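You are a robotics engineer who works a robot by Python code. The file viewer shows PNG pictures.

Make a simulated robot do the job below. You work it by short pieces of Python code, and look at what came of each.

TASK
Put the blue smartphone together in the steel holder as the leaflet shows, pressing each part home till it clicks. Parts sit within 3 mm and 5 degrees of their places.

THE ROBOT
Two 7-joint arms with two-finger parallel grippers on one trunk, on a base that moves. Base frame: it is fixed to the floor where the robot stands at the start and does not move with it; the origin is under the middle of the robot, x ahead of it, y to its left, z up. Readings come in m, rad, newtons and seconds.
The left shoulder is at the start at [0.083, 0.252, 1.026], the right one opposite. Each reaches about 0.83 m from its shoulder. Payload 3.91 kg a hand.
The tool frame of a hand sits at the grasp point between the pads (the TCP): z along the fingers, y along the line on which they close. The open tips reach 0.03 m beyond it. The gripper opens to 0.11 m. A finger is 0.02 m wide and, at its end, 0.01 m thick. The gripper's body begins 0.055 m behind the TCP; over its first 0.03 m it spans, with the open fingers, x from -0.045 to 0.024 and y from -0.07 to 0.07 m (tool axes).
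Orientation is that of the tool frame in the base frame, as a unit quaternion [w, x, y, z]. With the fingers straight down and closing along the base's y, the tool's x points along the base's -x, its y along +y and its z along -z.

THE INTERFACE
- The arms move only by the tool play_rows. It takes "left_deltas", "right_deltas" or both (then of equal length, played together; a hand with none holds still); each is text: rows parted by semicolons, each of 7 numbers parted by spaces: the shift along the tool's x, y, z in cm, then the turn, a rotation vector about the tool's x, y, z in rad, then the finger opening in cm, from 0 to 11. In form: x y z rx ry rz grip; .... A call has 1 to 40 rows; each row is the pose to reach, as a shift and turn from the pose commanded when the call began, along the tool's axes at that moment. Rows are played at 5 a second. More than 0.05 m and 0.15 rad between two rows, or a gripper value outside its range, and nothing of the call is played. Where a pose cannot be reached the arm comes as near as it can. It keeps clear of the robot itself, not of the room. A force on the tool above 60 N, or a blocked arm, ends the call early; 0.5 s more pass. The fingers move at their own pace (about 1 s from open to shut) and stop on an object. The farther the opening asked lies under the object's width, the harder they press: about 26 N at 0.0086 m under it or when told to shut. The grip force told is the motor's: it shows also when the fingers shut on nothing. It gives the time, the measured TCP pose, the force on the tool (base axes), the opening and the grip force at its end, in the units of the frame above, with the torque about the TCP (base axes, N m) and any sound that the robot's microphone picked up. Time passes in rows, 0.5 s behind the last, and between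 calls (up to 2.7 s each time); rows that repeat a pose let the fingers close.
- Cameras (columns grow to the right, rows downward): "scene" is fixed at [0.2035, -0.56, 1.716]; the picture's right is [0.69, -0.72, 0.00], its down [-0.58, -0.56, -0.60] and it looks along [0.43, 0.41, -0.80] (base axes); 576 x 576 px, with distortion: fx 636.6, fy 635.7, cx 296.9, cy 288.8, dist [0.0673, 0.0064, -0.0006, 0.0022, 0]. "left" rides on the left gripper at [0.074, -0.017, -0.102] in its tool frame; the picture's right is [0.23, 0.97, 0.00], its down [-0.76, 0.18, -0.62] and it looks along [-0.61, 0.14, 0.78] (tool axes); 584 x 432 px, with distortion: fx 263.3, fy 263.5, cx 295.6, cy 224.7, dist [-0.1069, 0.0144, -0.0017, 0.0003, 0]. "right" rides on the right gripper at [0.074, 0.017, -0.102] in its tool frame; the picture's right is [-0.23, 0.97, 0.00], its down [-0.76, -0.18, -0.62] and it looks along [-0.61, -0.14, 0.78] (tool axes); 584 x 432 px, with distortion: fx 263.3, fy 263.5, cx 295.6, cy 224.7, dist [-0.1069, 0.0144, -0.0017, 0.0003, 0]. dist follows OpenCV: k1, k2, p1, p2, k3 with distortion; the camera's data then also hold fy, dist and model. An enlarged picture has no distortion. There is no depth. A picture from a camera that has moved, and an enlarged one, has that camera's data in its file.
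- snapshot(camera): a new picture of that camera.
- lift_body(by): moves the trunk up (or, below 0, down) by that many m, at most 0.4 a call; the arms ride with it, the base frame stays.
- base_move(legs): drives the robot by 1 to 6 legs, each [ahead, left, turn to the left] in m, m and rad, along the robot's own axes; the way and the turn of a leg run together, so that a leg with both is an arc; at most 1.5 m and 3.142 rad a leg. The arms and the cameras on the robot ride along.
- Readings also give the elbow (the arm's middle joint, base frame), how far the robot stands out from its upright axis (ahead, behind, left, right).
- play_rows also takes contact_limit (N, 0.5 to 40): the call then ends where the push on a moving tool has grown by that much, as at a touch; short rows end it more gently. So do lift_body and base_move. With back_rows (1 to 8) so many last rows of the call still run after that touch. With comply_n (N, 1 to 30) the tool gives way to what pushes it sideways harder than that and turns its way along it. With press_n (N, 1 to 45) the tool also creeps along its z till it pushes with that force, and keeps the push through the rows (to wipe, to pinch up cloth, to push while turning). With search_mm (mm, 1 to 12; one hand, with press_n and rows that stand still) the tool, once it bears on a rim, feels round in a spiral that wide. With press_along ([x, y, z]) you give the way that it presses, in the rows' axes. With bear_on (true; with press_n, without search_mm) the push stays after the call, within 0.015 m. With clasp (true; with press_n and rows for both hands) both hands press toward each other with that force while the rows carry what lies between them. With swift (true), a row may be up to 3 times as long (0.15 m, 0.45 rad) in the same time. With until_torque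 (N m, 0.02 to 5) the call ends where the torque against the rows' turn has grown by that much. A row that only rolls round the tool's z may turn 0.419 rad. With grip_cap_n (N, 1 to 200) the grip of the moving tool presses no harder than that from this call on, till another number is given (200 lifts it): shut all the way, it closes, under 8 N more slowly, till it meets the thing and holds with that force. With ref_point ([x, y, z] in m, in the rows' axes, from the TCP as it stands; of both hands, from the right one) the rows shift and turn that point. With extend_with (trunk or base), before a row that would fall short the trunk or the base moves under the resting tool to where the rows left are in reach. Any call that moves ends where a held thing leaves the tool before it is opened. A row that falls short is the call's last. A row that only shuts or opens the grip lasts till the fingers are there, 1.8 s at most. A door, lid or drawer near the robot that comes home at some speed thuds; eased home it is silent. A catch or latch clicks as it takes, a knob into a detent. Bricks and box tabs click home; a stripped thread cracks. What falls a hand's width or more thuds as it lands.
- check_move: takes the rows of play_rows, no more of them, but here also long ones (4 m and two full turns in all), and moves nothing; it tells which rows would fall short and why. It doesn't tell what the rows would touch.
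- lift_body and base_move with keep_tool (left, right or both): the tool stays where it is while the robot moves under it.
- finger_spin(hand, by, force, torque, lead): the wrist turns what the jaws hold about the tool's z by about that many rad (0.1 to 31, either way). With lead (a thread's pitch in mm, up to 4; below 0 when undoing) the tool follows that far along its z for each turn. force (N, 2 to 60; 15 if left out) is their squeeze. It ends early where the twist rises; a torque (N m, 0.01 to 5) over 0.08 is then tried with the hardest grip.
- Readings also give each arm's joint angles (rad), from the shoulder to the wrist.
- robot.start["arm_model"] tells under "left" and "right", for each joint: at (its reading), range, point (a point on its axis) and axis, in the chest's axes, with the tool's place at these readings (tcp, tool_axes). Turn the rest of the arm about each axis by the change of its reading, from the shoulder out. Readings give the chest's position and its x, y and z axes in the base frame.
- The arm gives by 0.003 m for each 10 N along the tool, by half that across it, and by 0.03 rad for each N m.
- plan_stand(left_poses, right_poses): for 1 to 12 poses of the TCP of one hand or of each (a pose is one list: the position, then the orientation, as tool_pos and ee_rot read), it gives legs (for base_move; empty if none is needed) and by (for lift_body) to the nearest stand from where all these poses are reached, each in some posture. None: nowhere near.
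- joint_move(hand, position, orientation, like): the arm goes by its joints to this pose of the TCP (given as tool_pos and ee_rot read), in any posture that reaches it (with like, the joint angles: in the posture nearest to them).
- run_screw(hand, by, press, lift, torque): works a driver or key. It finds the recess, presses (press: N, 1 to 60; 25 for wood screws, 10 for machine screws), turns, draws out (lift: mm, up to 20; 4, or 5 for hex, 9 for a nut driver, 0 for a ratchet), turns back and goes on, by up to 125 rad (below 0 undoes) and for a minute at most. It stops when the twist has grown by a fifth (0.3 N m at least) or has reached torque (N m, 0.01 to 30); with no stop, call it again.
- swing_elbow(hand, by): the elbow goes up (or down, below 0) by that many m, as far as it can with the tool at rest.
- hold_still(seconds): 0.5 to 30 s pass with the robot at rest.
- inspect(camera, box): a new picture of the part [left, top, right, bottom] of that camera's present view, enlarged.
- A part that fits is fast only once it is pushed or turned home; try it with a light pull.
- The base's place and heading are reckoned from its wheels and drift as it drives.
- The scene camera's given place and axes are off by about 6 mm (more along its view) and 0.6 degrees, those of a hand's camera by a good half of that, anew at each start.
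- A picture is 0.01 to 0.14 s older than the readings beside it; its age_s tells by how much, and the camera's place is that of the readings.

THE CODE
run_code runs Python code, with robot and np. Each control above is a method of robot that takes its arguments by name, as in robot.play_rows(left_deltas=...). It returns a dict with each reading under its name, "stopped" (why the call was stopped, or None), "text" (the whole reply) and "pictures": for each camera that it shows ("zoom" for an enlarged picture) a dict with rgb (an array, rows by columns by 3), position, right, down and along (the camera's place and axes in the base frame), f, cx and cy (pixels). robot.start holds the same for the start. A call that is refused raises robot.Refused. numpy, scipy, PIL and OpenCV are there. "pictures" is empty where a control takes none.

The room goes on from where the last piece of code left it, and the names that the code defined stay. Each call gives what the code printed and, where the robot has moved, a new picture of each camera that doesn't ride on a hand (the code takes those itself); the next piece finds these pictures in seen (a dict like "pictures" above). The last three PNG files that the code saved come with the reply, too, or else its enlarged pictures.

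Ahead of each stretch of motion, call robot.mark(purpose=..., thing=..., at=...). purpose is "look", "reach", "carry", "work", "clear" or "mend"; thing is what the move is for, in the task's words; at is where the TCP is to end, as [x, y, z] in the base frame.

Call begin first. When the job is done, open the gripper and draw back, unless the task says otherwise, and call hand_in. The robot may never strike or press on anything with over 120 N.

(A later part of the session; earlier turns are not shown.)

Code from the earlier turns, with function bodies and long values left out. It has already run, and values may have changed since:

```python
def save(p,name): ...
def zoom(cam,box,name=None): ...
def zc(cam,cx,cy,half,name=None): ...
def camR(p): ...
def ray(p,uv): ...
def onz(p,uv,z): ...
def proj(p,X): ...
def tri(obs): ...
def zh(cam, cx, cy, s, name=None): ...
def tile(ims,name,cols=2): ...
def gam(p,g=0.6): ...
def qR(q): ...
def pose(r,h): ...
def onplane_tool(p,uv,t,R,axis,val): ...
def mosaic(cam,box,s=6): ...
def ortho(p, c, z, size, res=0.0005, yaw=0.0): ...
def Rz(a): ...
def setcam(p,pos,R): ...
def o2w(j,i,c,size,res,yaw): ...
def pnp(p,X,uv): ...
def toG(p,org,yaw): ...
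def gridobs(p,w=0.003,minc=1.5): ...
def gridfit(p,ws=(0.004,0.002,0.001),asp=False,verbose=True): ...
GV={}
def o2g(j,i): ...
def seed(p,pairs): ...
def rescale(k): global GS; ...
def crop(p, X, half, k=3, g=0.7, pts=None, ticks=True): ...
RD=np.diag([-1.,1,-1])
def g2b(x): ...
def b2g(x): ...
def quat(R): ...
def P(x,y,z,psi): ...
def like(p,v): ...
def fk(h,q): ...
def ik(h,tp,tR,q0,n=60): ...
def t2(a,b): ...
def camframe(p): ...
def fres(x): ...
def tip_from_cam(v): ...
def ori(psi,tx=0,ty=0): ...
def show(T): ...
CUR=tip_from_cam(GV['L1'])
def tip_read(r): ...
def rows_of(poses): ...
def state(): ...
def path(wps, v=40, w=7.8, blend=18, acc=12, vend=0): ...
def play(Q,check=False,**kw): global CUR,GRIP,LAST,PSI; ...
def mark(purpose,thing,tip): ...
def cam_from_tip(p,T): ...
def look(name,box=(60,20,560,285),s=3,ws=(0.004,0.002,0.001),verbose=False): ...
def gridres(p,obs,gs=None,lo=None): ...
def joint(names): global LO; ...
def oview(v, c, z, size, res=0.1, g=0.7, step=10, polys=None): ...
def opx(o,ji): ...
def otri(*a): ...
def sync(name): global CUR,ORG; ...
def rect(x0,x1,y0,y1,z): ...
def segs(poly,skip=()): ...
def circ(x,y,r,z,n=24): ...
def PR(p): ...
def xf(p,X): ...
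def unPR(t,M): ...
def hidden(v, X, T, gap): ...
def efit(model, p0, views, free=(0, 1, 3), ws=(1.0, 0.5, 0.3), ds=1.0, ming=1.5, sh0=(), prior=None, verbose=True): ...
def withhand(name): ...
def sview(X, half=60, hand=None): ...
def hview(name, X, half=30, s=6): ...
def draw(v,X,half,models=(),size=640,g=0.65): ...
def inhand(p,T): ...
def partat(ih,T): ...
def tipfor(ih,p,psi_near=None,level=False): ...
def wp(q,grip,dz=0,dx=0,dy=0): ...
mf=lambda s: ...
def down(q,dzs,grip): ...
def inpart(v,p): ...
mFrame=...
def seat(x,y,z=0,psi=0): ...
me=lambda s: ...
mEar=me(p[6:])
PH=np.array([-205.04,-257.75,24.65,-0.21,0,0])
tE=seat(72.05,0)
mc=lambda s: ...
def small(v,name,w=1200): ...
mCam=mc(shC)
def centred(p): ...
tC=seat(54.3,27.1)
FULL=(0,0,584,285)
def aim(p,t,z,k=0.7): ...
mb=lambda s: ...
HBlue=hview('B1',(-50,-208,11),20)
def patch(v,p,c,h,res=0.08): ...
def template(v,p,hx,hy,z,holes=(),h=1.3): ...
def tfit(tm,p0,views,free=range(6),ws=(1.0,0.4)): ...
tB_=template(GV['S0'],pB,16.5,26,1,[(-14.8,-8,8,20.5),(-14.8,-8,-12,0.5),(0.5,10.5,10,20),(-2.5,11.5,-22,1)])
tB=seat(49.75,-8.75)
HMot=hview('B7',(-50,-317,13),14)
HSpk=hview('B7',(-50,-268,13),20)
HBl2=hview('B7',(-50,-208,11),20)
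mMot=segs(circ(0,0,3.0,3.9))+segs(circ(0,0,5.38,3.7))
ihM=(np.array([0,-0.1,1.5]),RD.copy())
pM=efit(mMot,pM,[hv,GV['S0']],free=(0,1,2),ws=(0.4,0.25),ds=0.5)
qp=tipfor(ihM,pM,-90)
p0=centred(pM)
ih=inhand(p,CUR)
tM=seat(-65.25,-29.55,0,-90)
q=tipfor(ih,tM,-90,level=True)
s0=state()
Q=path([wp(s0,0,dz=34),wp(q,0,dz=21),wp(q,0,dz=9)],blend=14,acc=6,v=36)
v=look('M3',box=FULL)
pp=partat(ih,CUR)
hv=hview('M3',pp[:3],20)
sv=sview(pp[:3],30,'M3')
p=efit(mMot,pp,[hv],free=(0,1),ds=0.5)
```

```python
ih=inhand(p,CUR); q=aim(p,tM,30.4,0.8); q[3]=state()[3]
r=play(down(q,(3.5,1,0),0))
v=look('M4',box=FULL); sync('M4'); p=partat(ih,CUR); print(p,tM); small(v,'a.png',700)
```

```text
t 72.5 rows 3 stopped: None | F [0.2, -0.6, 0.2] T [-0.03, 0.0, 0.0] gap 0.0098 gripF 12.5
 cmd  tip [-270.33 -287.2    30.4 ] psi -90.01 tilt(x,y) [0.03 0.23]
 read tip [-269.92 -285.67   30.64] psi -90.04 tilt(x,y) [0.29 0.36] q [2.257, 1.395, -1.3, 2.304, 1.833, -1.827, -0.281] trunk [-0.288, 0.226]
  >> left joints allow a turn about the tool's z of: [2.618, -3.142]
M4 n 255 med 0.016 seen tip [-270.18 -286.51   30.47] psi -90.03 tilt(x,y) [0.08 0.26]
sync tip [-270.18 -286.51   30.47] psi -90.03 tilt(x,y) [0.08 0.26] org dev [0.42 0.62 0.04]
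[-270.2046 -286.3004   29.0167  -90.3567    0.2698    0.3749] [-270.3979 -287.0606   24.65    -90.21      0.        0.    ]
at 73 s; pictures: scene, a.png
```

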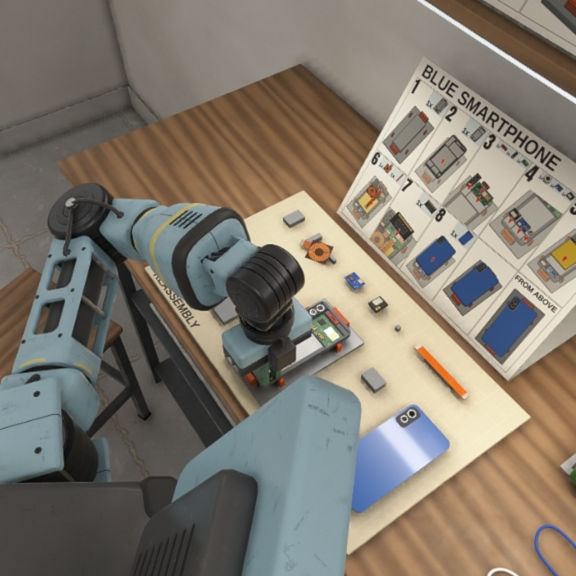

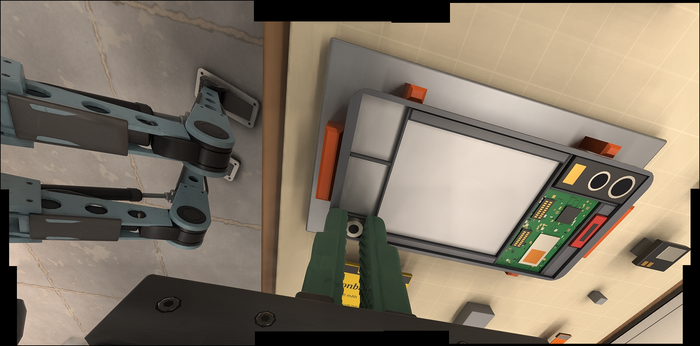

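```python
q=aim(p,tM,30.4,1.2); q[3]=state()[3]
r=play([np.r_[q,0],np.r_[q,0],np.r_[q,16]])
v=look('M5',box=FULL); sync('M5'); print(partat(ih,CUR))
hv=hview('M5',tM[:3],20); sv=sview(tM[:3],30,'M5')
p=efit(mMot,tM+[0,0,1.2,0,0,0],[hv],free=(0,1),ds=0.5); print(tM)
tile([draw(hv,tM[:3],20,[(mMot,p)]),draw(sv,tM[:3],30,[(mMot,p)])],'b.png')
```

```text
t 73.4 rows 3 stopped: None | F [-0.7, -0.3, 0.0] T [-0.02, -0.02, -0.01] gap 0.0159 gripF 0.0
 cmd  tip [-270.42 -287.42   30.4 ] psi -90.03 tilt(x,y) [0.08 0.26]
 read tip [-271.09 -288.42   30.41] psi -90.04 tilt(x,y) [0.29 0.36] q [2.257, 1.391, -1.3, 2.304, 1.831, -1.827, -0.276] trunk [-0.288, 0.226]
  >> left_mean force: [-0.21, -0.06, 0.09]
  >> right_mean force: [-0.02, 0.29, 0.2]
  >> left joints allow a turn about the tool's z of: [2.618, -3.142]
M5 n 249 med 0.016 seen tip [-269.98 -287.78   30.24] psi -90.00 tilt(x,y) [0.07 0.23]
sync tip [-269.98 -287.78   30.24] psi -90.00 tilt(x,y) [0.07 0.23] org dev [-0.92 -0.41  0.11]
[-270.0018 -287.5707   28.7798  -90.3246    0.2546    0.3465]
fit [-270.24 -287.41   25.85  -90.21    0.      0.  ] sd [0.06 0.04] n [72] med 0.071 inl 0.80
[-270.3979 -287.0606   24.65    -90.21      0.        0.    ]
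at 73 s; pictures: scene, b.png
```

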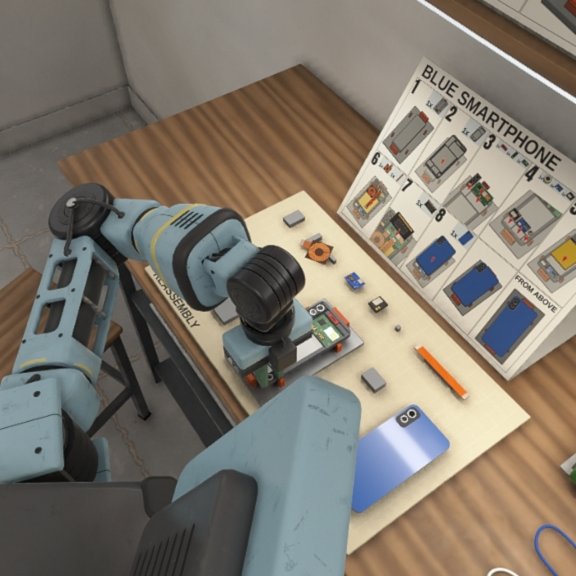

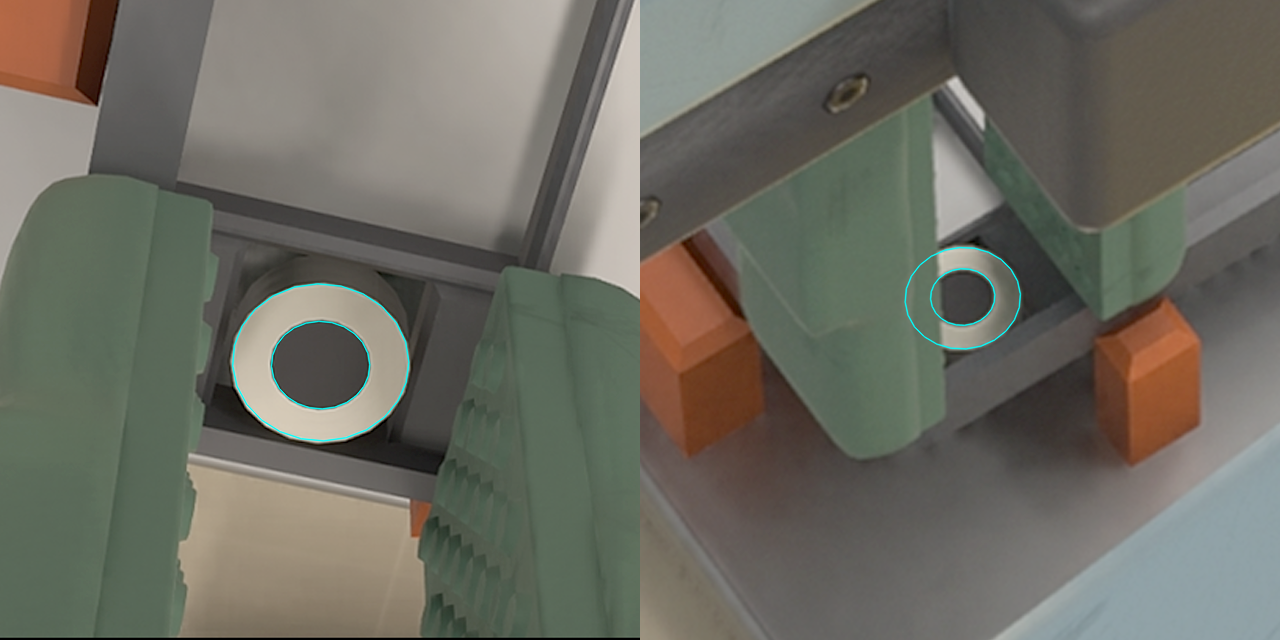

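```python
q=seat(-63.0,-23.4,3.6,-90); mark('work','vibration motor',q); s0=state()
Q=np.vstack([np.r_[(s0[:2]+q[:2])/2,32,q[3:6],10],down(q,(3.5,1.8,0,-2,-3.6),0)])
r=play(Q)
v=look('M6',box=FULL); small(v,'a.png',700)
```

```text
t 74.9 rows 6 stopped: None | F [0.2, 0.9, 10.9] T [-0.07, 0.05, 0.0] gap 0.0001 gripF 0.1
 cmd  tip [-268.13 -280.92   24.65] psi -90.21 tilt(x,y) [0. 0.]
 read tip [-267.97 -281.46   28.44] psi -90.11 tilt(x,y) [-0.23 -0.11] q [2.244, 1.417, -1.297, 2.302, 1.819, -1.819, -0.307] trunk [-0.288, 0.226]
  >> left joints allow a turn about the tool's z of: [2.618, -3.316]
  >> heard: snap
M6 n 254 med 0.017 seen tip [-267.93 -281.11   28.26] psi -90.01 tilt(x,y) [-0.23 -0.18]
at 75 s; pictures: scene, a.png
```

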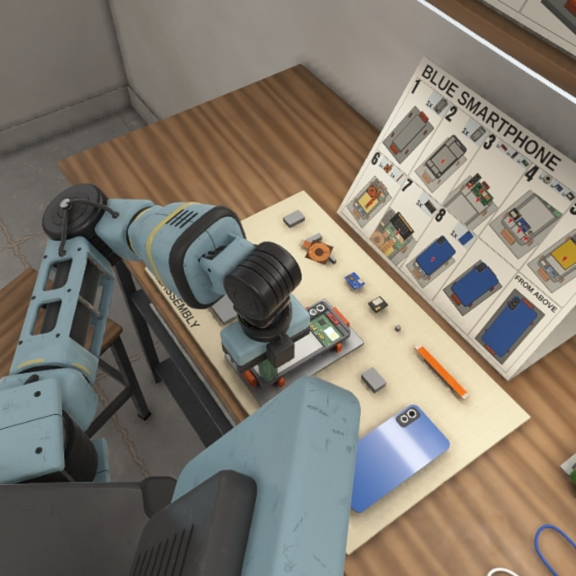

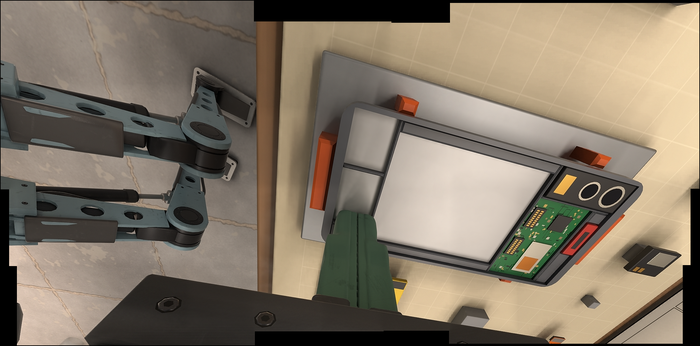

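```python
mu=lambda s:segs(rect(-s[0],s[0],-s[1],s[1],1.2))+segs(rect(s[2]-3.25,s[2]+3.25,s[3]-6.25,s[3]+6.25,2.4))
p=efit(mu,(-50.2,-207.75,10,-180,0,0),[HBl2,GV['S0'],HBlue],free=(0,1,2,3),sh0=(10.35,15.15,2.2,-7.0),ws=(0.3,0.2)); pU=p[:6]; shU=p[6:]; mBlue=mu(shU)
tU_=template(HBl2,pU,10.3,15.1,1.2,[(-1.2,5.5,-13.3,-0.7),(-11,-2.8,2.5,11.7)],h=1.1); tfit(tU_,pU,[HBl2,GV['S0'],HBlue])
ihU=(np.array([1.8,-0.1,-0.7]),RD.copy()); qp=tipfor(ihU,pU,-180); s0=state(); print(qp)
mark('reach','blue board',qp)
Q=path([(s0[0],s0[1],50,-90,8),wp(qp,42,dz=36),wp(qp,42,dz=10)],blend=14,acc=6); play(Q,check=True); r=play(Q)
v=look('U1',box=FULL); sync('U1'); small(v,'a.png')
hv=hview('U1',pU[:3],22); p=tfit(tU_,pU,[hv,GV['S0'],HBl2])
tile([draw(hv,pU[:3],26,[(mBlue,p)]),draw(HBl2,pU[:3],26,[(mBlue,p)])],'b.png')
```

```text
fit [ -50.05 -207.74    9.82 -180.04    0.      0.     10.43   15.21    2.28   -7.05] sd [0.02 0.01 0.02 0.07 0.01 0.01 0.03 0.04] n [128, 123, 100] med 0.024 inl 0.82
tfit [ -50.16 -207.7     9.91 -180.1    -0.13    0.06] sd [0.01 0.01 0.01 0.03 0.04 0.05] n [32, 29, 17] med 0.021
[ -51.8532 -207.8341    9.1186 -180.041     0.        0.    ]
19 rows; every row is in reach
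t 79.2 rows 19 stopped: None | F [-0.4, -0.1, -0.2] T [-0.02, -0.01, -0.02] gap 0.041 gripF 0.0
 cmd  tip [ -51.85 -207.83   19.12] psi 179.96 tilt(x,y) [0. 0.]
 read tip [ -51.79 -208.87   17.74] psi 179.89 tilt(x,y) [-0.11 -0.01] q [2.176, 1.141, -1.306, 1.389, 1.527, -1.838, -2.553] trunk [-0.288, 0.226]
  >> left joints allow a turn about the tool's z of: [0.349, -5.411]
U1 n 499 med 0.014 seen tip [ -52.95 -207.95   18.71] psi 179.95 tilt(x,y) [-0.21  0.11]
sync tip [ -52.95 -207.95   18.71] psi 179.95 tilt(x,y) [-0.21  0.11] org dev [ 0.99 -1.01 -0.62]
tfit [ -50.23 -207.73   10.02 -180.03   -0.01    0.01] sd [0.   0.   0.01 0.02 0.04 0.07] n [31, 29, 32] med 0.022
at 79 s; pictures: scene, a.png, b.png
```

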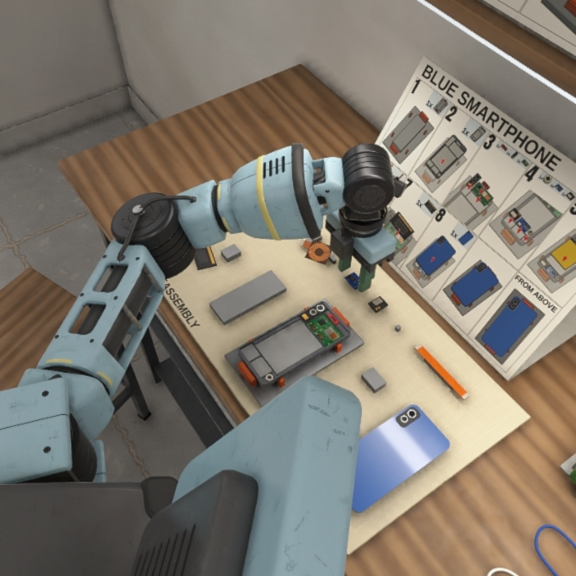

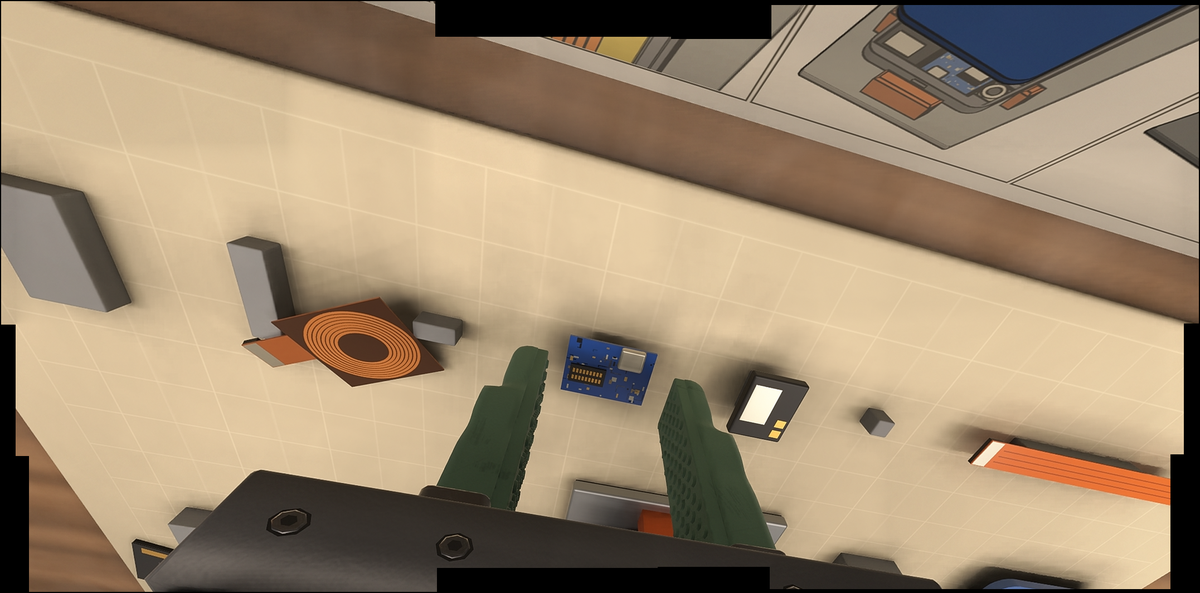

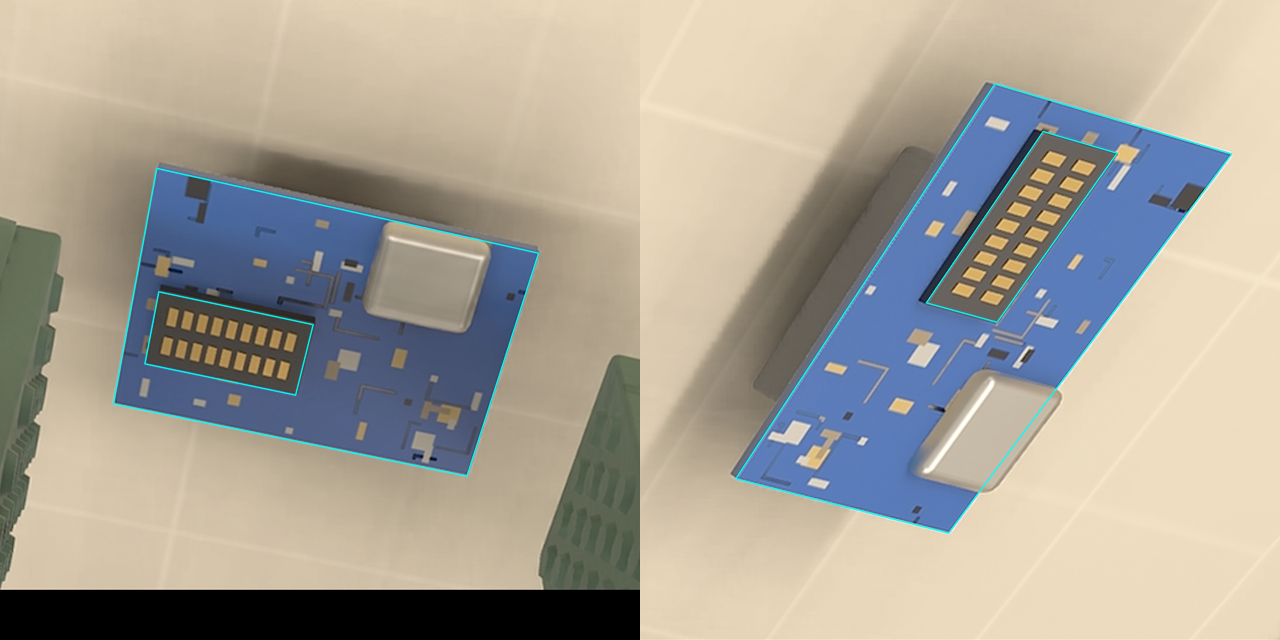

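```python
pU=p.copy(); pU[4:]=0
HCoil2=hview('U1',(-60,-113,10),38)
qp=tipfor(ihU,pU,-180)
Q=down(qp,(6.5,2.2,0),42); Q=np.vstack([Q,np.r_[Q[-1,:6],0]])
r=play(Q)
v=look('U2',box=FULL); sync('U2')
hv=hview('U2',pU[:3],22); sv=sview(pU[:3],30,'U2')
p=tfit(tU_,centred(pU),[hv,sv]); ih=inhand(p,CUR); print(ih)
tile([draw(hv,pU[:3],26,[(mBlue,p)]),draw(sv,pU[:3],30,[(mBlue,p)])],'b.png')
tU=seat(-65.0,-7.0); q=tipfor(ih,tU,0,level=True); s0=state(); print(q)
Q=path([wp(s0,0,dz=36),wp(q,0,dz=25),wp(q,0,dz=10.5)],blend=14,acc=6,v=36); play(Q,check=True)
```

```text
t 81.1 rows 4 stopped: None | F [-0.2, 0.3, -0.1] T [0.02, -0.02, 0.01] gap 0.0298 gripF 10.0
 cmd  tip [ -52.03 -207.83    9.32] psi 179.97 tilt(x,y) [0. 0.]
 read tip [ -50.21 -208.75    8.19] psi 179.89 tilt(x,y) [ 0.25 -0.2 ] q [2.142, 1.147, -1.307, 1.401, 1.513, -1.808, -2.552] trunk [-0.288, 0.226]
  >> left joints allow a turn about the tool's z of: [0.349, -5.411]
U2 n 459 med 0.012 seen tip [ -52.14 -207.32    8.51] psi 179.98 tilt(x,y) [ 0.16 -0.13]
sync tip [ -52.14 -207.32    8.51] psi 179.98 tilt(x,y) [ 0.16 -0.13] org dev [ 1.19 -1.45 -0.3 ]
tfit [ -50.27 -207.18   10.3   179.92    1.39   -0.15] sd [0.01 0.01 0.02 0.04 0.09 0.13] n [29, 5] med 0.007
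(array([ 1.874 , -0.143 , -1.7834]), array([[-1.    , -0.0009, -0.0003],
       [-0.0009,  0.9998,  0.0216],
       [ 0.0003,  0.0216, -0.9998]]))
[-268.1908 -264.3739   22.8666   -0.1577    0.        0.    ]
30 rows; every row is in reach
at 81 s; pictures: scene, b.png
```

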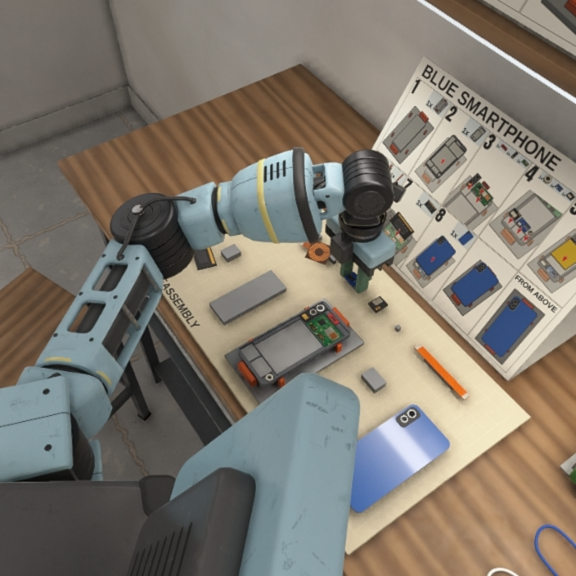

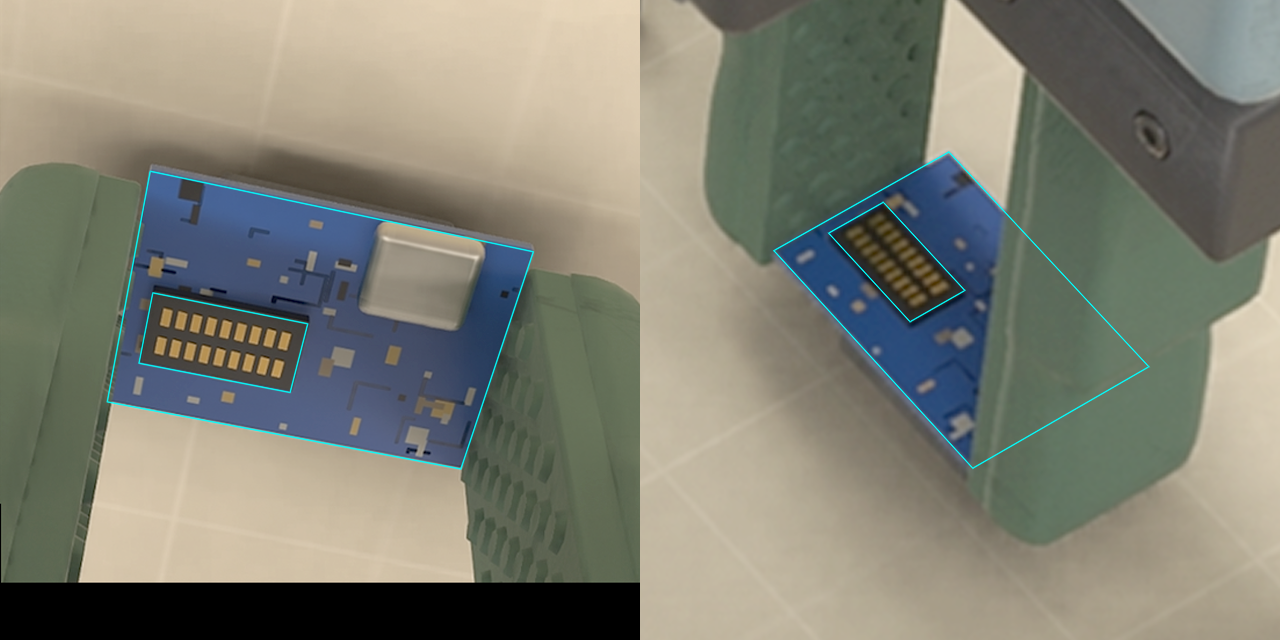

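```python
mark('carry','blue board',q)
r=play(Q)
v=look('U3',box=FULL); sync('U3'); small(v,'a.png')
pp=partat(ih,CUR); hv=hview('U3',pp[:3],26); sv=sview(pp[:3],30,'U3')
p=tfit(tU_,pp,[hv,sv]); print(inhand(p,CUR),tU)
efit(mFrame,PH,[withhand('U3')],free=(0,1,3))
tile([draw(hv,pp[:3],30,[(mBlue,p)]),draw(sv,pp[:3],40,[(mBlue,p)])],'b.png')
```

```text
t 87.5 rows 30 stopped: None | F [-0.2, -0.7, 0.0] T [-0.02, 0.0, -0.01] gap 0.0298 gripF 12.8
 cmd  tip [-268.19 -264.37   33.37] psi -0.16 tilt(x,y) [0. 0.]
 read tip [-268.19 -264.34   34.91] psi -0.35 tilt(x,y) [0. 0.] q [2.072, 1.454, -1.121, 2.293, 1.81, -1.847, 1.211] trunk [-0.293, 0.222]
  >> left joints allow a turn about the tool's z of: [4.189, -1.745]
U3 n 274 med 0.014 seen tip [-267.09 -264.6    34.71] psi -0.25 tilt(x,y) [0.08 0.08]
sync tip [-267.09 -264.6    34.71] psi -0.25 tilt(x,y) [0.08 0.08] org dev [-0.93  0.32  0.18]
tfit [-268.78 -264.69   36.24   -0.22   -1.03   -0.07] sd [0.03 0.01 0.05 0.05 0.12 0.13] n [28, 2] med 0.008
(array([ 1.691 , -0.1002, -1.5302]), array([[-1.    ,  0.0005,  0.0026],
       [ 0.0005,  0.9998,  0.0195],
       [-0.0026,  0.0195, -0.9998]])) [-270.0652 -264.5117   24.65     -0.21      0.        0.    ]
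fit [-205.01 -257.63   24.65   -0.2     0.      0.  ] sd [0.01 0.04 0.03] n [163] med 0.012 inl 0.98
at 87 s; pictures: scene, a.png, b.png
```

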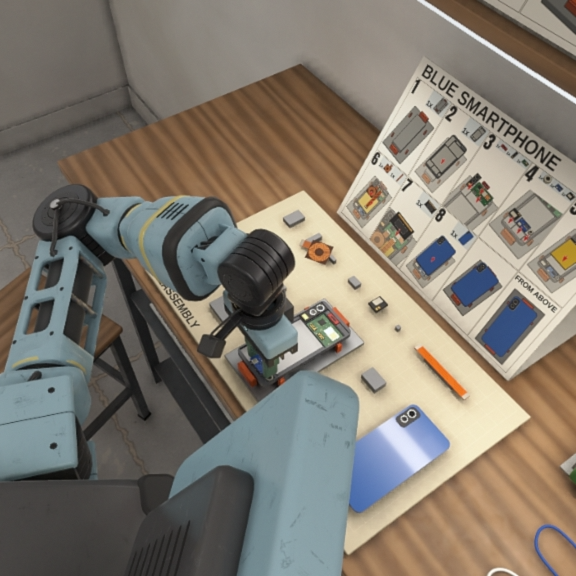

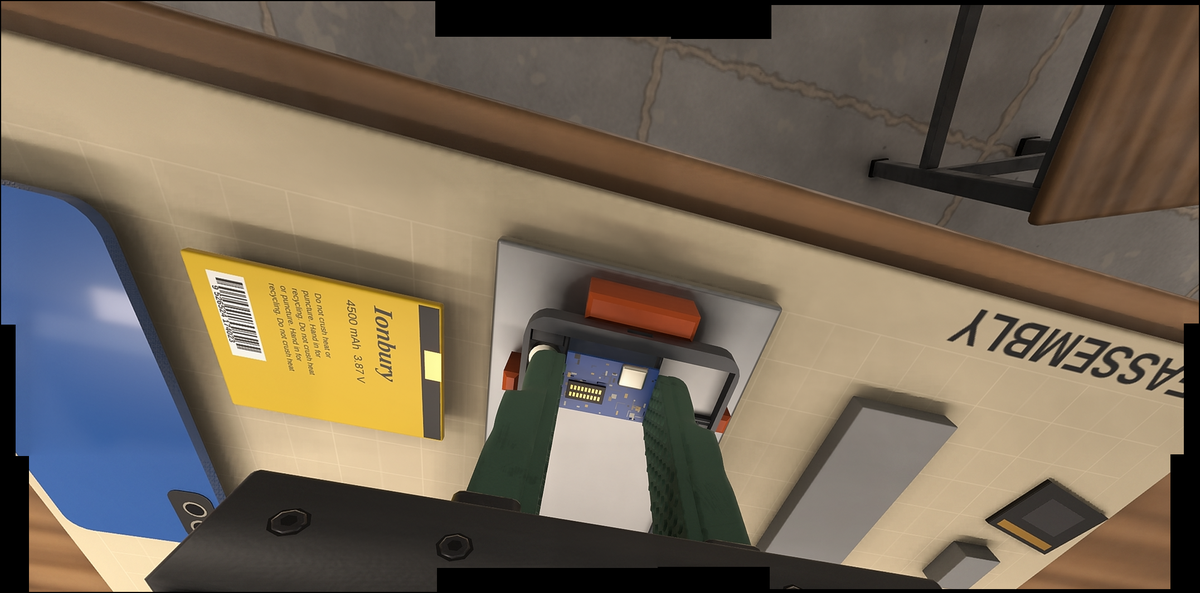

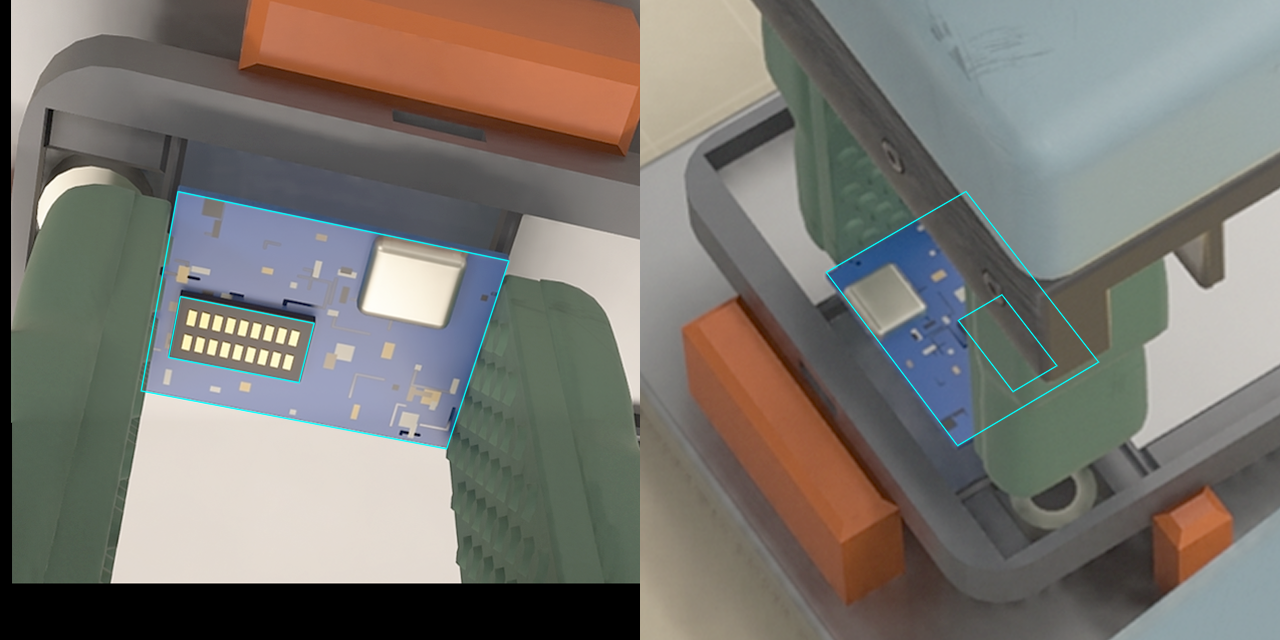

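```python
HBat=hview('U3',(-245,-368,14),(34,46),s=4)
ih=inhand(p,CUR); q=aim(p,tU,28.75,0.85); q[3]=state()[3]
r=play(down(q,(3.8,1,0),0))
v=look('U4',box=FULL); sync('U4'); p=partat(ih,CUR); print(p,tU); small(v,'a.png',700)
```

```text
t 88.3 rows 3 stopped: None | F [-0.4, 0.4, 0.0] T [-0.04, 0.0, -0.02] gap 0.0298 gripF 12.5
 cmd  tip [-268.18 -264.44   28.75] psi -0.25 tilt(x,y) [0.08 0.08]
 read tip [-267.35 -264.02   28.49] psi -0.35 tilt(x,y) [0. 0.] q [2.059, 1.464, -1.126, 2.302, 1.798, -1.831, 1.206] trunk [-0.296, 0.219]
  >> left joints allow a turn about the tool's z of: [4.189, -1.745]
U4 n 260 med 0.015 seen tip [-267.72 -264.15   28.99] psi -0.29 tilt(x,y) [ 0.07 -0.01]
sync tip [-267.72 -264.15   28.99] psi -0.29 tilt(x,y) [ 0.07 -0.01] org dev [ 0.29  0.26 -0.42]
[-269.4089 -264.242    30.5216   -0.2651   -1.0441   -0.1504] [-270.0652 -264.5117   24.65     -0.21      0.        0.    ]
at 88 s; pictures: scene, a.png
```

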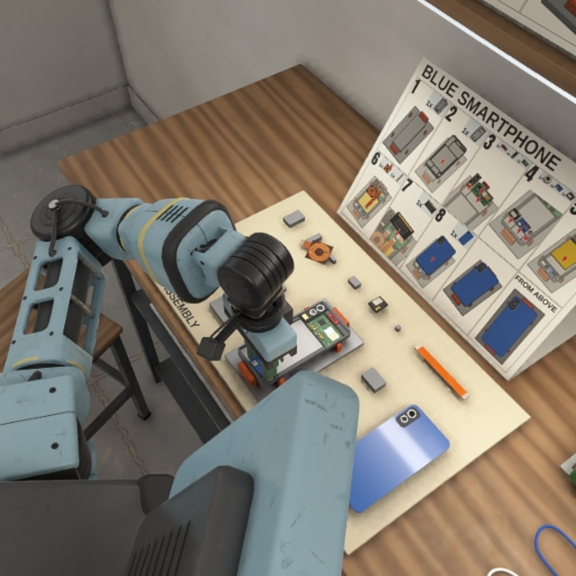

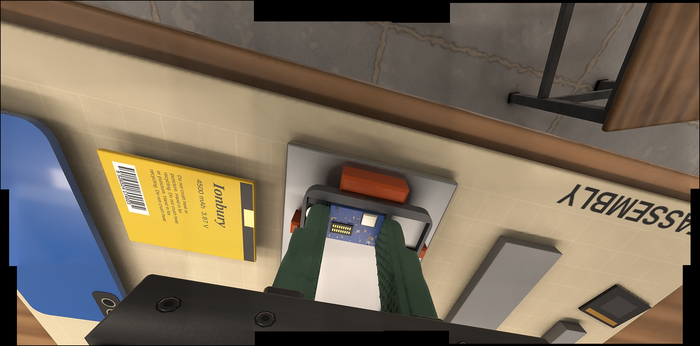

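```python
q=aim(p,tU,28.6,0.85); q[3]=state()[3]
r=play([np.r_[q,0],np.r_[q,0],np.r_[q,34]])
v=look('U5',box=FULL); sync('U5'); print(partat(ih,CUR))
hv=hview('U5',tU[:3],26); sv=sview(tU[:3],30,'U5')
p=tfit(tU_,tU+[0,0,1.2,0,0,0],[hv,sv],ws=(2,0.6,0.4)); print(tU)
tile([draw(hv,tU[:3],28,[(mBlue,p)]),draw(sv,tU[:3],35)],'b.png')
```

```text
t 89.7 rows 3 stopped: None | F [-0.1, -0.6, -0.1] T [0.02, 0.0, -0.02] gap 0.0341 gripF 0.1
 cmd  tip [-268.28 -264.38   28.6 ] psi -0.29 tilt(x,y) [ 0.07 -0.01]
 read tip [-268.9  -264.68   28.27] psi -0.35 tilt(x,y) [0.1  0.13] q [2.058, 1.461, -1.126, 2.306, 1.799, -1.834, 1.215] trunk [-0.296, 0.219]
  >> left_mean force: [0.22, 1.53, 0.47]
  >> right_mean force: [0.13, 0.15, -0.14]
  >> left joints allow a turn about the tool's z of: [4.189, -1.745]
U5 n 247 med 0.012 seen tip [-269.1  -265.13   28.42] psi -0.25 tilt(x,y) [0.23 0.15]
sync tip [-269.1  -265.13   28.42] psi -0.25 tilt(x,y) [0.23 0.15] org dev [ 0.29  0.52 -0.05]
[-270.7866 -265.2285   29.9499   -0.22     -0.8901    0.0018]
tfit [-270.11 -264.09   25.69   -0.23    0.05   -0.08] sd [0.02 0.01 0.05 0.05 0.12 0.14] n [27, 4] med 0.006
[-270.0652 -264.5117   24.65     -0.21      0.        0.    ]
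at 90 s; pictures: scene, b.png
```

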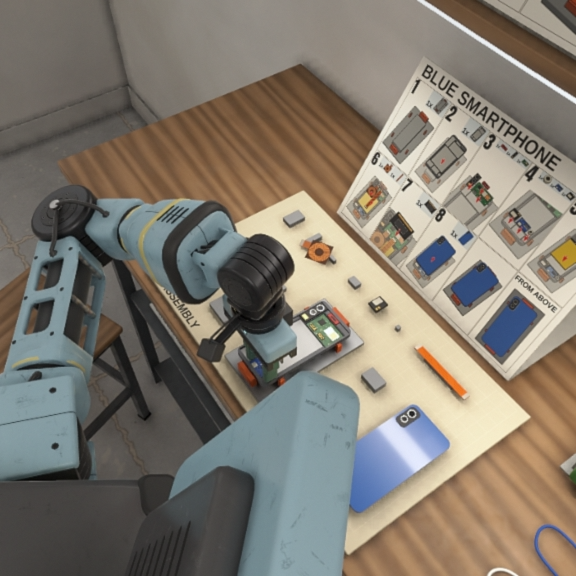

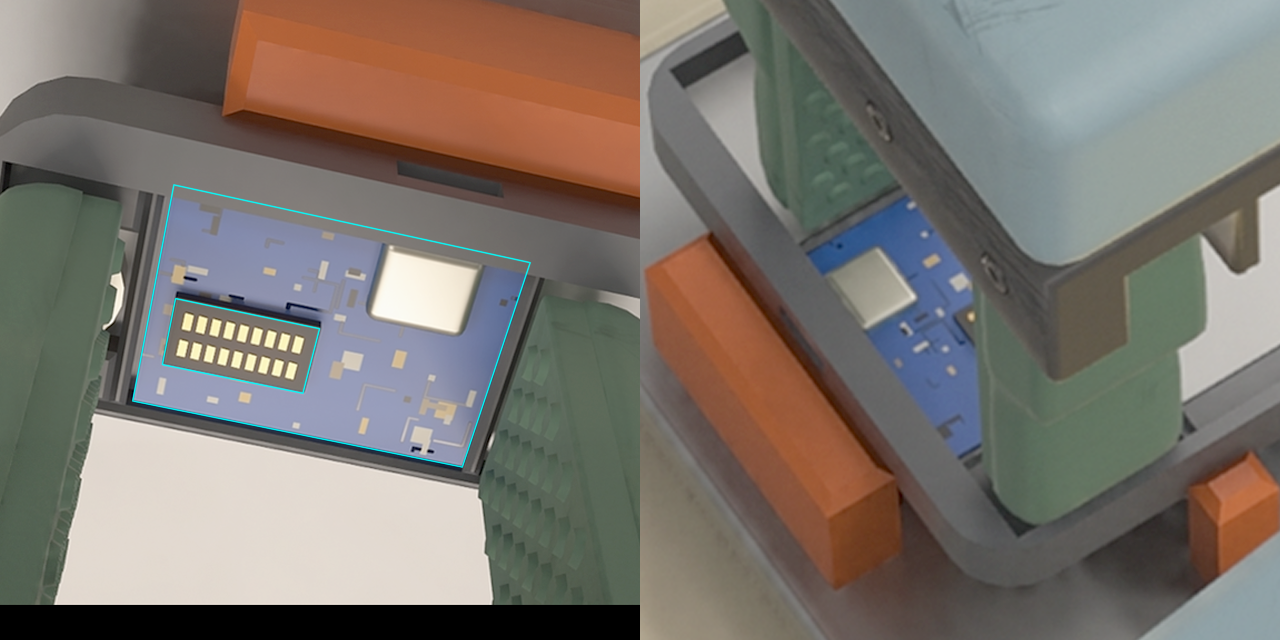

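```python
q=seat(-55.6,-7.0,2.3+0.87); q[5]=-5; mark('work','blue board',q); s0=state()
Q=np.vstack([np.r_[s0[0]+1,s0[1]+0.5,31.5,0,0,-0.5,28],np.r_[(s0[:2]+q[:2])/2+[1.5,0],33,0,0,-3,14],down(q,(4,2.5,0.5,-1.8,-3.7),0)])
r=play(Q)
v=look('U6',box=FULL); small(v,'a.png',700)
```

```text
t 91.5 rows 7 stopped: None | F [0.0, 1.4, 10.0] T [0.08, 0.06, -0.03] gap 0.0001 gripF 11.1
 cmd  tip [-260.67 -264.55   24.12] psi -0.21 tilt(x,y) [ 0. -5.]
 read tip [-261.72 -263.31   27.89] psi -0.25 tilt(x,y) [-0.05 -5.19] q [2.049, 1.489, -1.115, 2.347, 1.724, -1.789, 1.21] trunk [-0.296, 0.219]
  >> left joints allow a turn about the tool's z of: [4.189, -1.745]
  >> heard: snap
U6 n 329 med 0.015 seen tip [-260.7  -263.79   27.78] psi -0.13 tilt(x,y) [-0.04 -5.28]
at 91 s; pictures: scene, a.png
```

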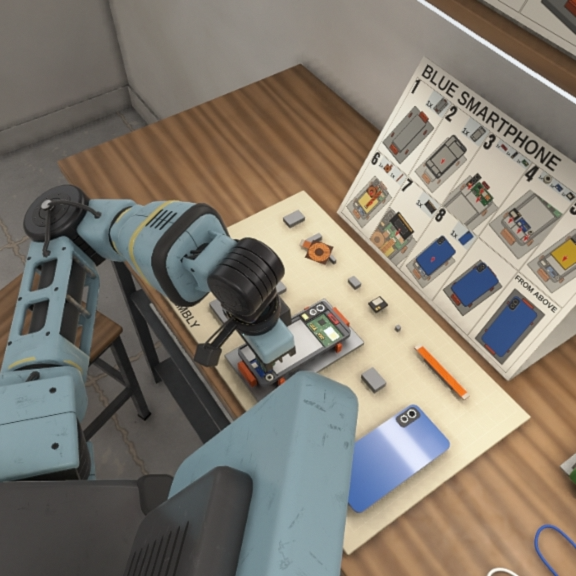

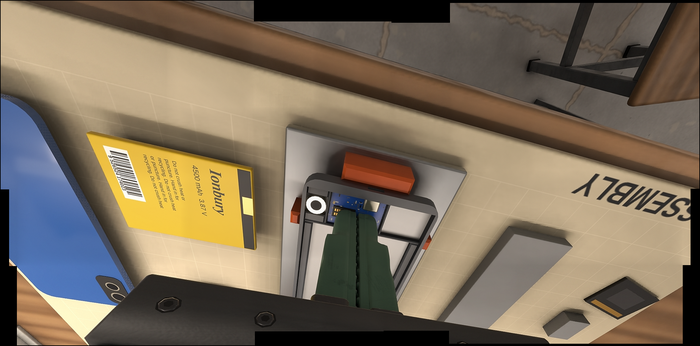

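```python
ms=lambda s:segs(rect(-s[0],s[0],-s[1],s[1],s[2]))+segs(rect(s[3],s[4],s[5],s[6],s[7]))+segs(rect(s[8],s[9],s[10],s[11],s[7]))+segs(rect(s[8],s[9],s[12],s[13],s[7]))
vM=dict(GV['M1']); vU=dict(GV['U1']); vM.pop('hand',None); vU.pop('hand',None)
p=efit(ms,(-50.05,-267.75,10,-90,0,0),[HSpk,GV['S0'],vM,vU],sh0=(10.3,12.25,4.5,-8.85,1.35,-5.45,9.55,5.0,5.05,8.95,-5.65,-2.45,-10.15,-6.95),ws=(0.4,0.25)); pS=p[:6]; shS=p[6:]; mSpk=ms(shS)
ihS=(np.array([0,-0.1,2.2]),RD.copy()); qp=tipfor(ihS,pS,-90); s0=state(); print(qp)
mark('reach','loudspeaker',qp)
Q=path([(s0[0],s0[1],50,0,8,0,-4),wp(qp,36,dz=33),wp(qp,36,dz=9)],blend=14,acc=6); r=play(Q)
v=look('K1',box=FULL); sync('K1')
hv=hview('K1',pS[:3],22); p=efit(mSpk,pS,[hv,GV['S0']],free=(0,1,2,3))
sv=sview(seat(-60,0)[:3],45,'K1'); pUf=tfit(tU_,tU,[sv],free=(0,1,3)); print(pUf-seat(-65.25,-7)); print(efit(mMot,tM,[sv],free=(0,1),ds=0.5)-seat(-65.25,-29.75,0,-90))
tile([draw(hv,pS[:3],26,[(mSpk,p)]),draw(sv,seat(-60,0)[:3],45)],'b.png')
```

```text
fit [ -50.17 -267.79   10.    -90.03    0.      0.     10.12   12.11    4.79   -8.81    1.14   -5.67    9.22    5.1     5.08    8.75   -5.79   -2.63  -10.29
   -7.13] sd [0.01 0.02 0.08 0.02 0.01 0.02 0.02 0.03 0.03 0.03 0.02 0.03 0.04 0.05 0.05 0.05 0.05] n [161, 161, 162, 162] med 0.030 inl 0.90
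[ -50.068  -267.7855   12.2     -90.0282    0.        0.    ]
t 95.5 rows 19 stopped: None | F [-0.2, -0.3, -0.9] T [-0.01, 0.04, -0.04] gap 0.0371 gripF 0.1
 cmd  tip [ -50.07 -267.79   21.2 ] psi -90.03 tilt(x,y) [0. 0.]
 read tip [ -49.84 -267.75   21.56] psi -90.04 tilt(x,y) [-0.23 -0.11] q [2.08, 1.026, -1.189, 1.41, 1.477, -1.868, -0.862] trunk [-0.296, 0.219]
  >> left joints allow a turn about the tool's z of: [2.094, -3.84]
K1 n 186 med 0.019 seen tip [ -49.78 -267.2    21.74] psi -90.01 tilt(x,y) [-0.34 -0.25]
sync tip [ -49.78 -267.2    21.74] psi -90.01 tilt(x,y) [-0.34 -0.25] org dev [-0.36 -0.4  -0.05]
fit [ -50.16 -267.77    9.95  -90.02    0.      0.  ] sd [0.02 0.01 0.02 0.09] n [158, 157] med 0.036 inl 0.81
tfit [-270.29 -264.58   24.65   -0.25    0.      0.  ] sd [0.01 0.01 0.03] n [30] med 0.011
[ 0.022  -0.0738  0.     -0.0368  0.      0.    ]
fit [-270.41 -287.25   24.65  -90.21    0.      0.  ] sd [0.03 0.04] n [72] med 0.057 inl 0.81
[-0.0163  0.0122  0.      0.      0.      0.    ]
at 96 s; pictures: scene, b.png
```

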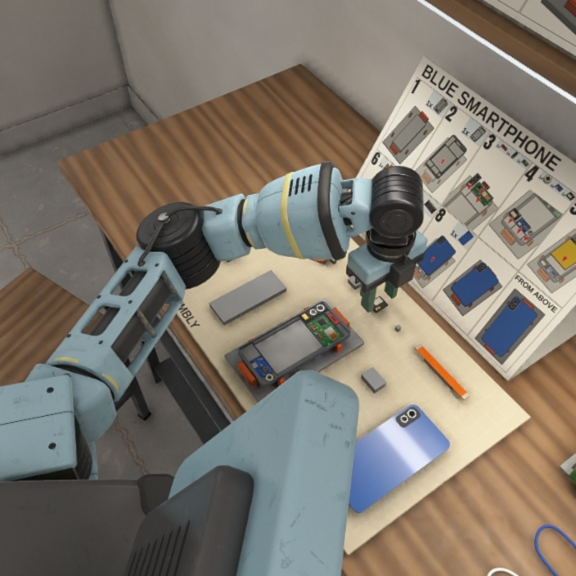

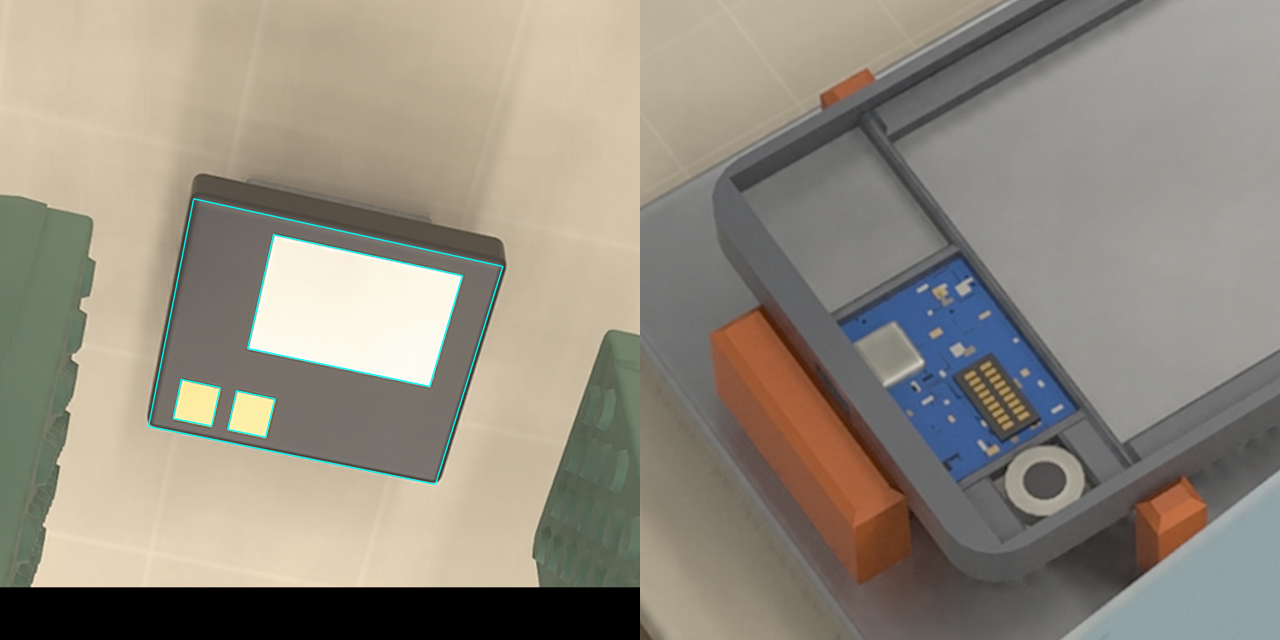

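```python
qp=tipfor(ihS,pS,-90); qp[2]=12.5
Q=down(qp,(6.2,2,0),36); Q=np.vstack([Q,np.r_[Q[-1,:6],0]])
r=play(Q)
v=look('K2',box=FULL); sync('K2')
hv=hview('K2',pS[:3],22); sv=sview(pS[:3],30,'K2')
p=efit(mSpk,centred(pS),[hv,sv],free=range(6)); ih=inhand(p,CUR); print(ih)
tile([draw(hv,pS[:3],26,[(mSpk,p)]),draw(sv,pS[:3],30,[(mSpk,p)])],'b.png')
```

```text
t 97.3 rows 4 stopped: None | F [0.4, -0.6, 0.1] T [0.01, 0.0, 0.02] gap 0.0242 gripF 9.8
 cmd  tip [ -50.07 -267.79   12.5 ] psi -90.03 tilt(x,y) [0. 0.]
 read tip [ -50.2  -266.96   10.5 ] psi -90.11 tilt(x,y) [0.14 0.18] q [2.063, 1.025, -1.192, 1.41, 1.473, -1.859, -0.862] trunk [-0.296, 0.219]
  >> left joints allow a turn about the tool's z of: [2.094, -3.84]
K2 n 176 med 0.018 seen tip [ -50.28 -267.19   11.59] psi -89.96 tilt(x,y) [-0.02  0.22]
sync tip [ -50.28 -267.19   11.59] psi -89.96 tilt(x,y) [-0.02  0.22] org dev [ 0.17  0.12 -0.96]
fit [ -50.41 -267.78    9.92  -89.97   -0.05    0.34] sd [0.03 0.03 0.04 0.12 0.25 0.26] n [117, 28] med 0.028 inl 0.99
(array([-0.5893, -0.1286,  1.6717]), array([[-1.    , -0.0002,  0.0005],
       [-0.0002,  1.    ,  0.0021],
       [-0.0005,  0.0021, -1.    ]]))
at 97 s; pictures: scene, b.png
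```

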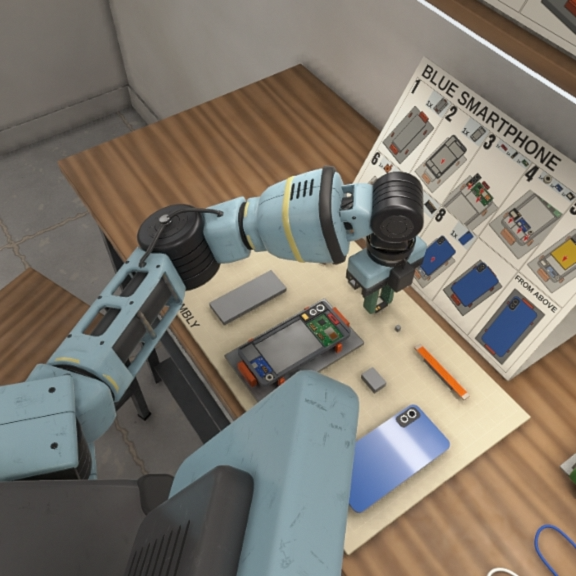

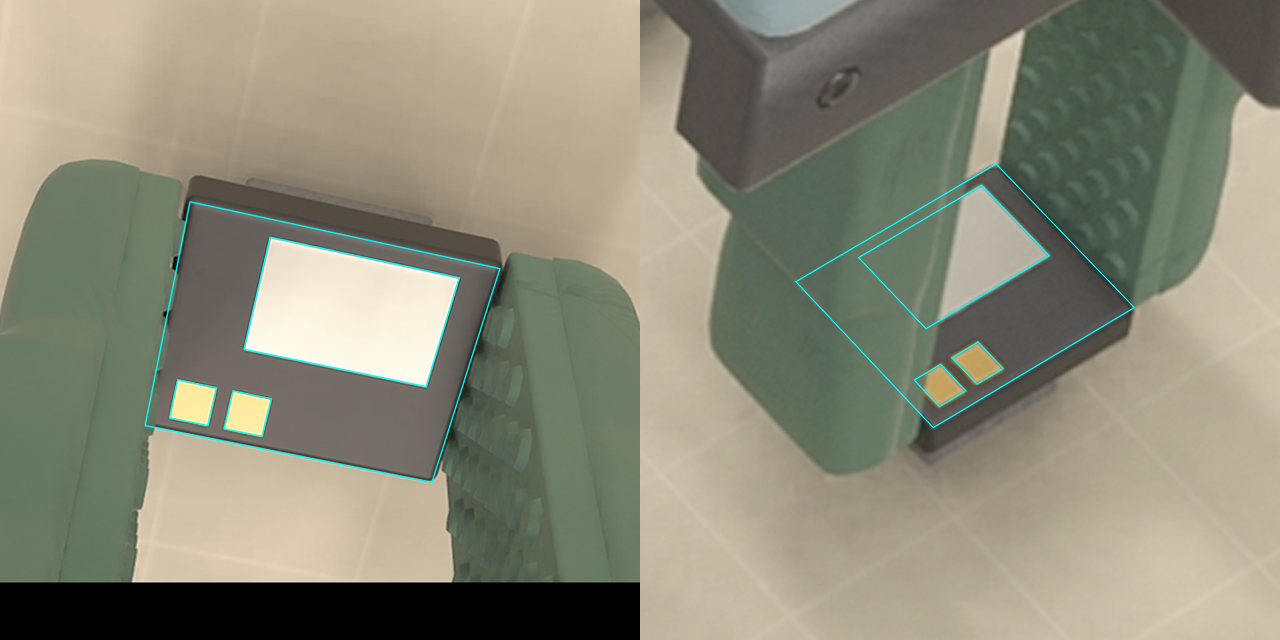

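```python
tS=seat(-65.0,22.55); q=tipfor(ih,tS,0,level=True); q[0]-=0.6; s0=state(); print(q)
mark('carry','loudspeaker',q)
Q=path([wp(s0,0,dz=34),wp(q,0,dz=21),wp(q,0,dz=7.5)],blend=14,acc=6,v=36); r=play(Q)
v=look('K3',box=FULL); sync('K3')
pp=partat(ih,CUR); hv=hview('K3',pp[:3],26); sv=sview(pp[:3],30,'K3')
p=efit(mSpk,pp,[hv,sv],free=(0,1,3)); print(inhand(p,CUR),tS)
tile([draw(hv,pp[:3],30,[(mSpk,p)]),draw(sv,pp[:3],40,[(mSpk,p)])],'b.png')
```

```text
[-271.1458 -234.8313   26.3217   -0.1999    0.        0.    ]
t 101.5 rows 19 stopped: None | F [1.4, -0.3, -0.4] T [0.02, 0.0, 0.01] gap 0.0242 gripF 10.0
 cmd  tip [-271.15 -234.83   33.82] psi -0.20 tilt(x,y) [0. 0.]
 read tip [-270.79 -235.72   35.23] psi -0.47 tilt(x,y) [ 0.13 -0.1 ] q [2.079, 1.555, -1.127, 2.299, 1.812, -1.841, 1.115] trunk [-0.296, 0.219]
  >> left joints allow a turn about the tool's z of: [4.014, -1.745]
K3 n 282 med 0.015 seen tip [-270.7  -235.02   34.97] psi -0.31 tilt(x,y) [ 0.29 -0.2 ]
sync tip [-270.7  -235.02   34.97] psi -0.31 tilt(x,y) [ 0.29 -0.2 ] org dev [-0.03 -0.76  0.23]
fit [-270.   -235.14   33.3    -0.33    0.17   -0.23] sd [0.02 0.02 0.14] n [117, 22] med 0.041 inl 0.75
(array([-0.6953, -0.1215,  1.6721]), array([[-1.    , -0.0003,  0.0005],
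       [-0.0003,  1.    ,  0.0021],
       [-0.0005,  0.0021, -1.    ]])) [-269.9569 -234.9619   24.65     -0.21      0.        0.    ]
at 101 s; pictures: scene, b.png
```

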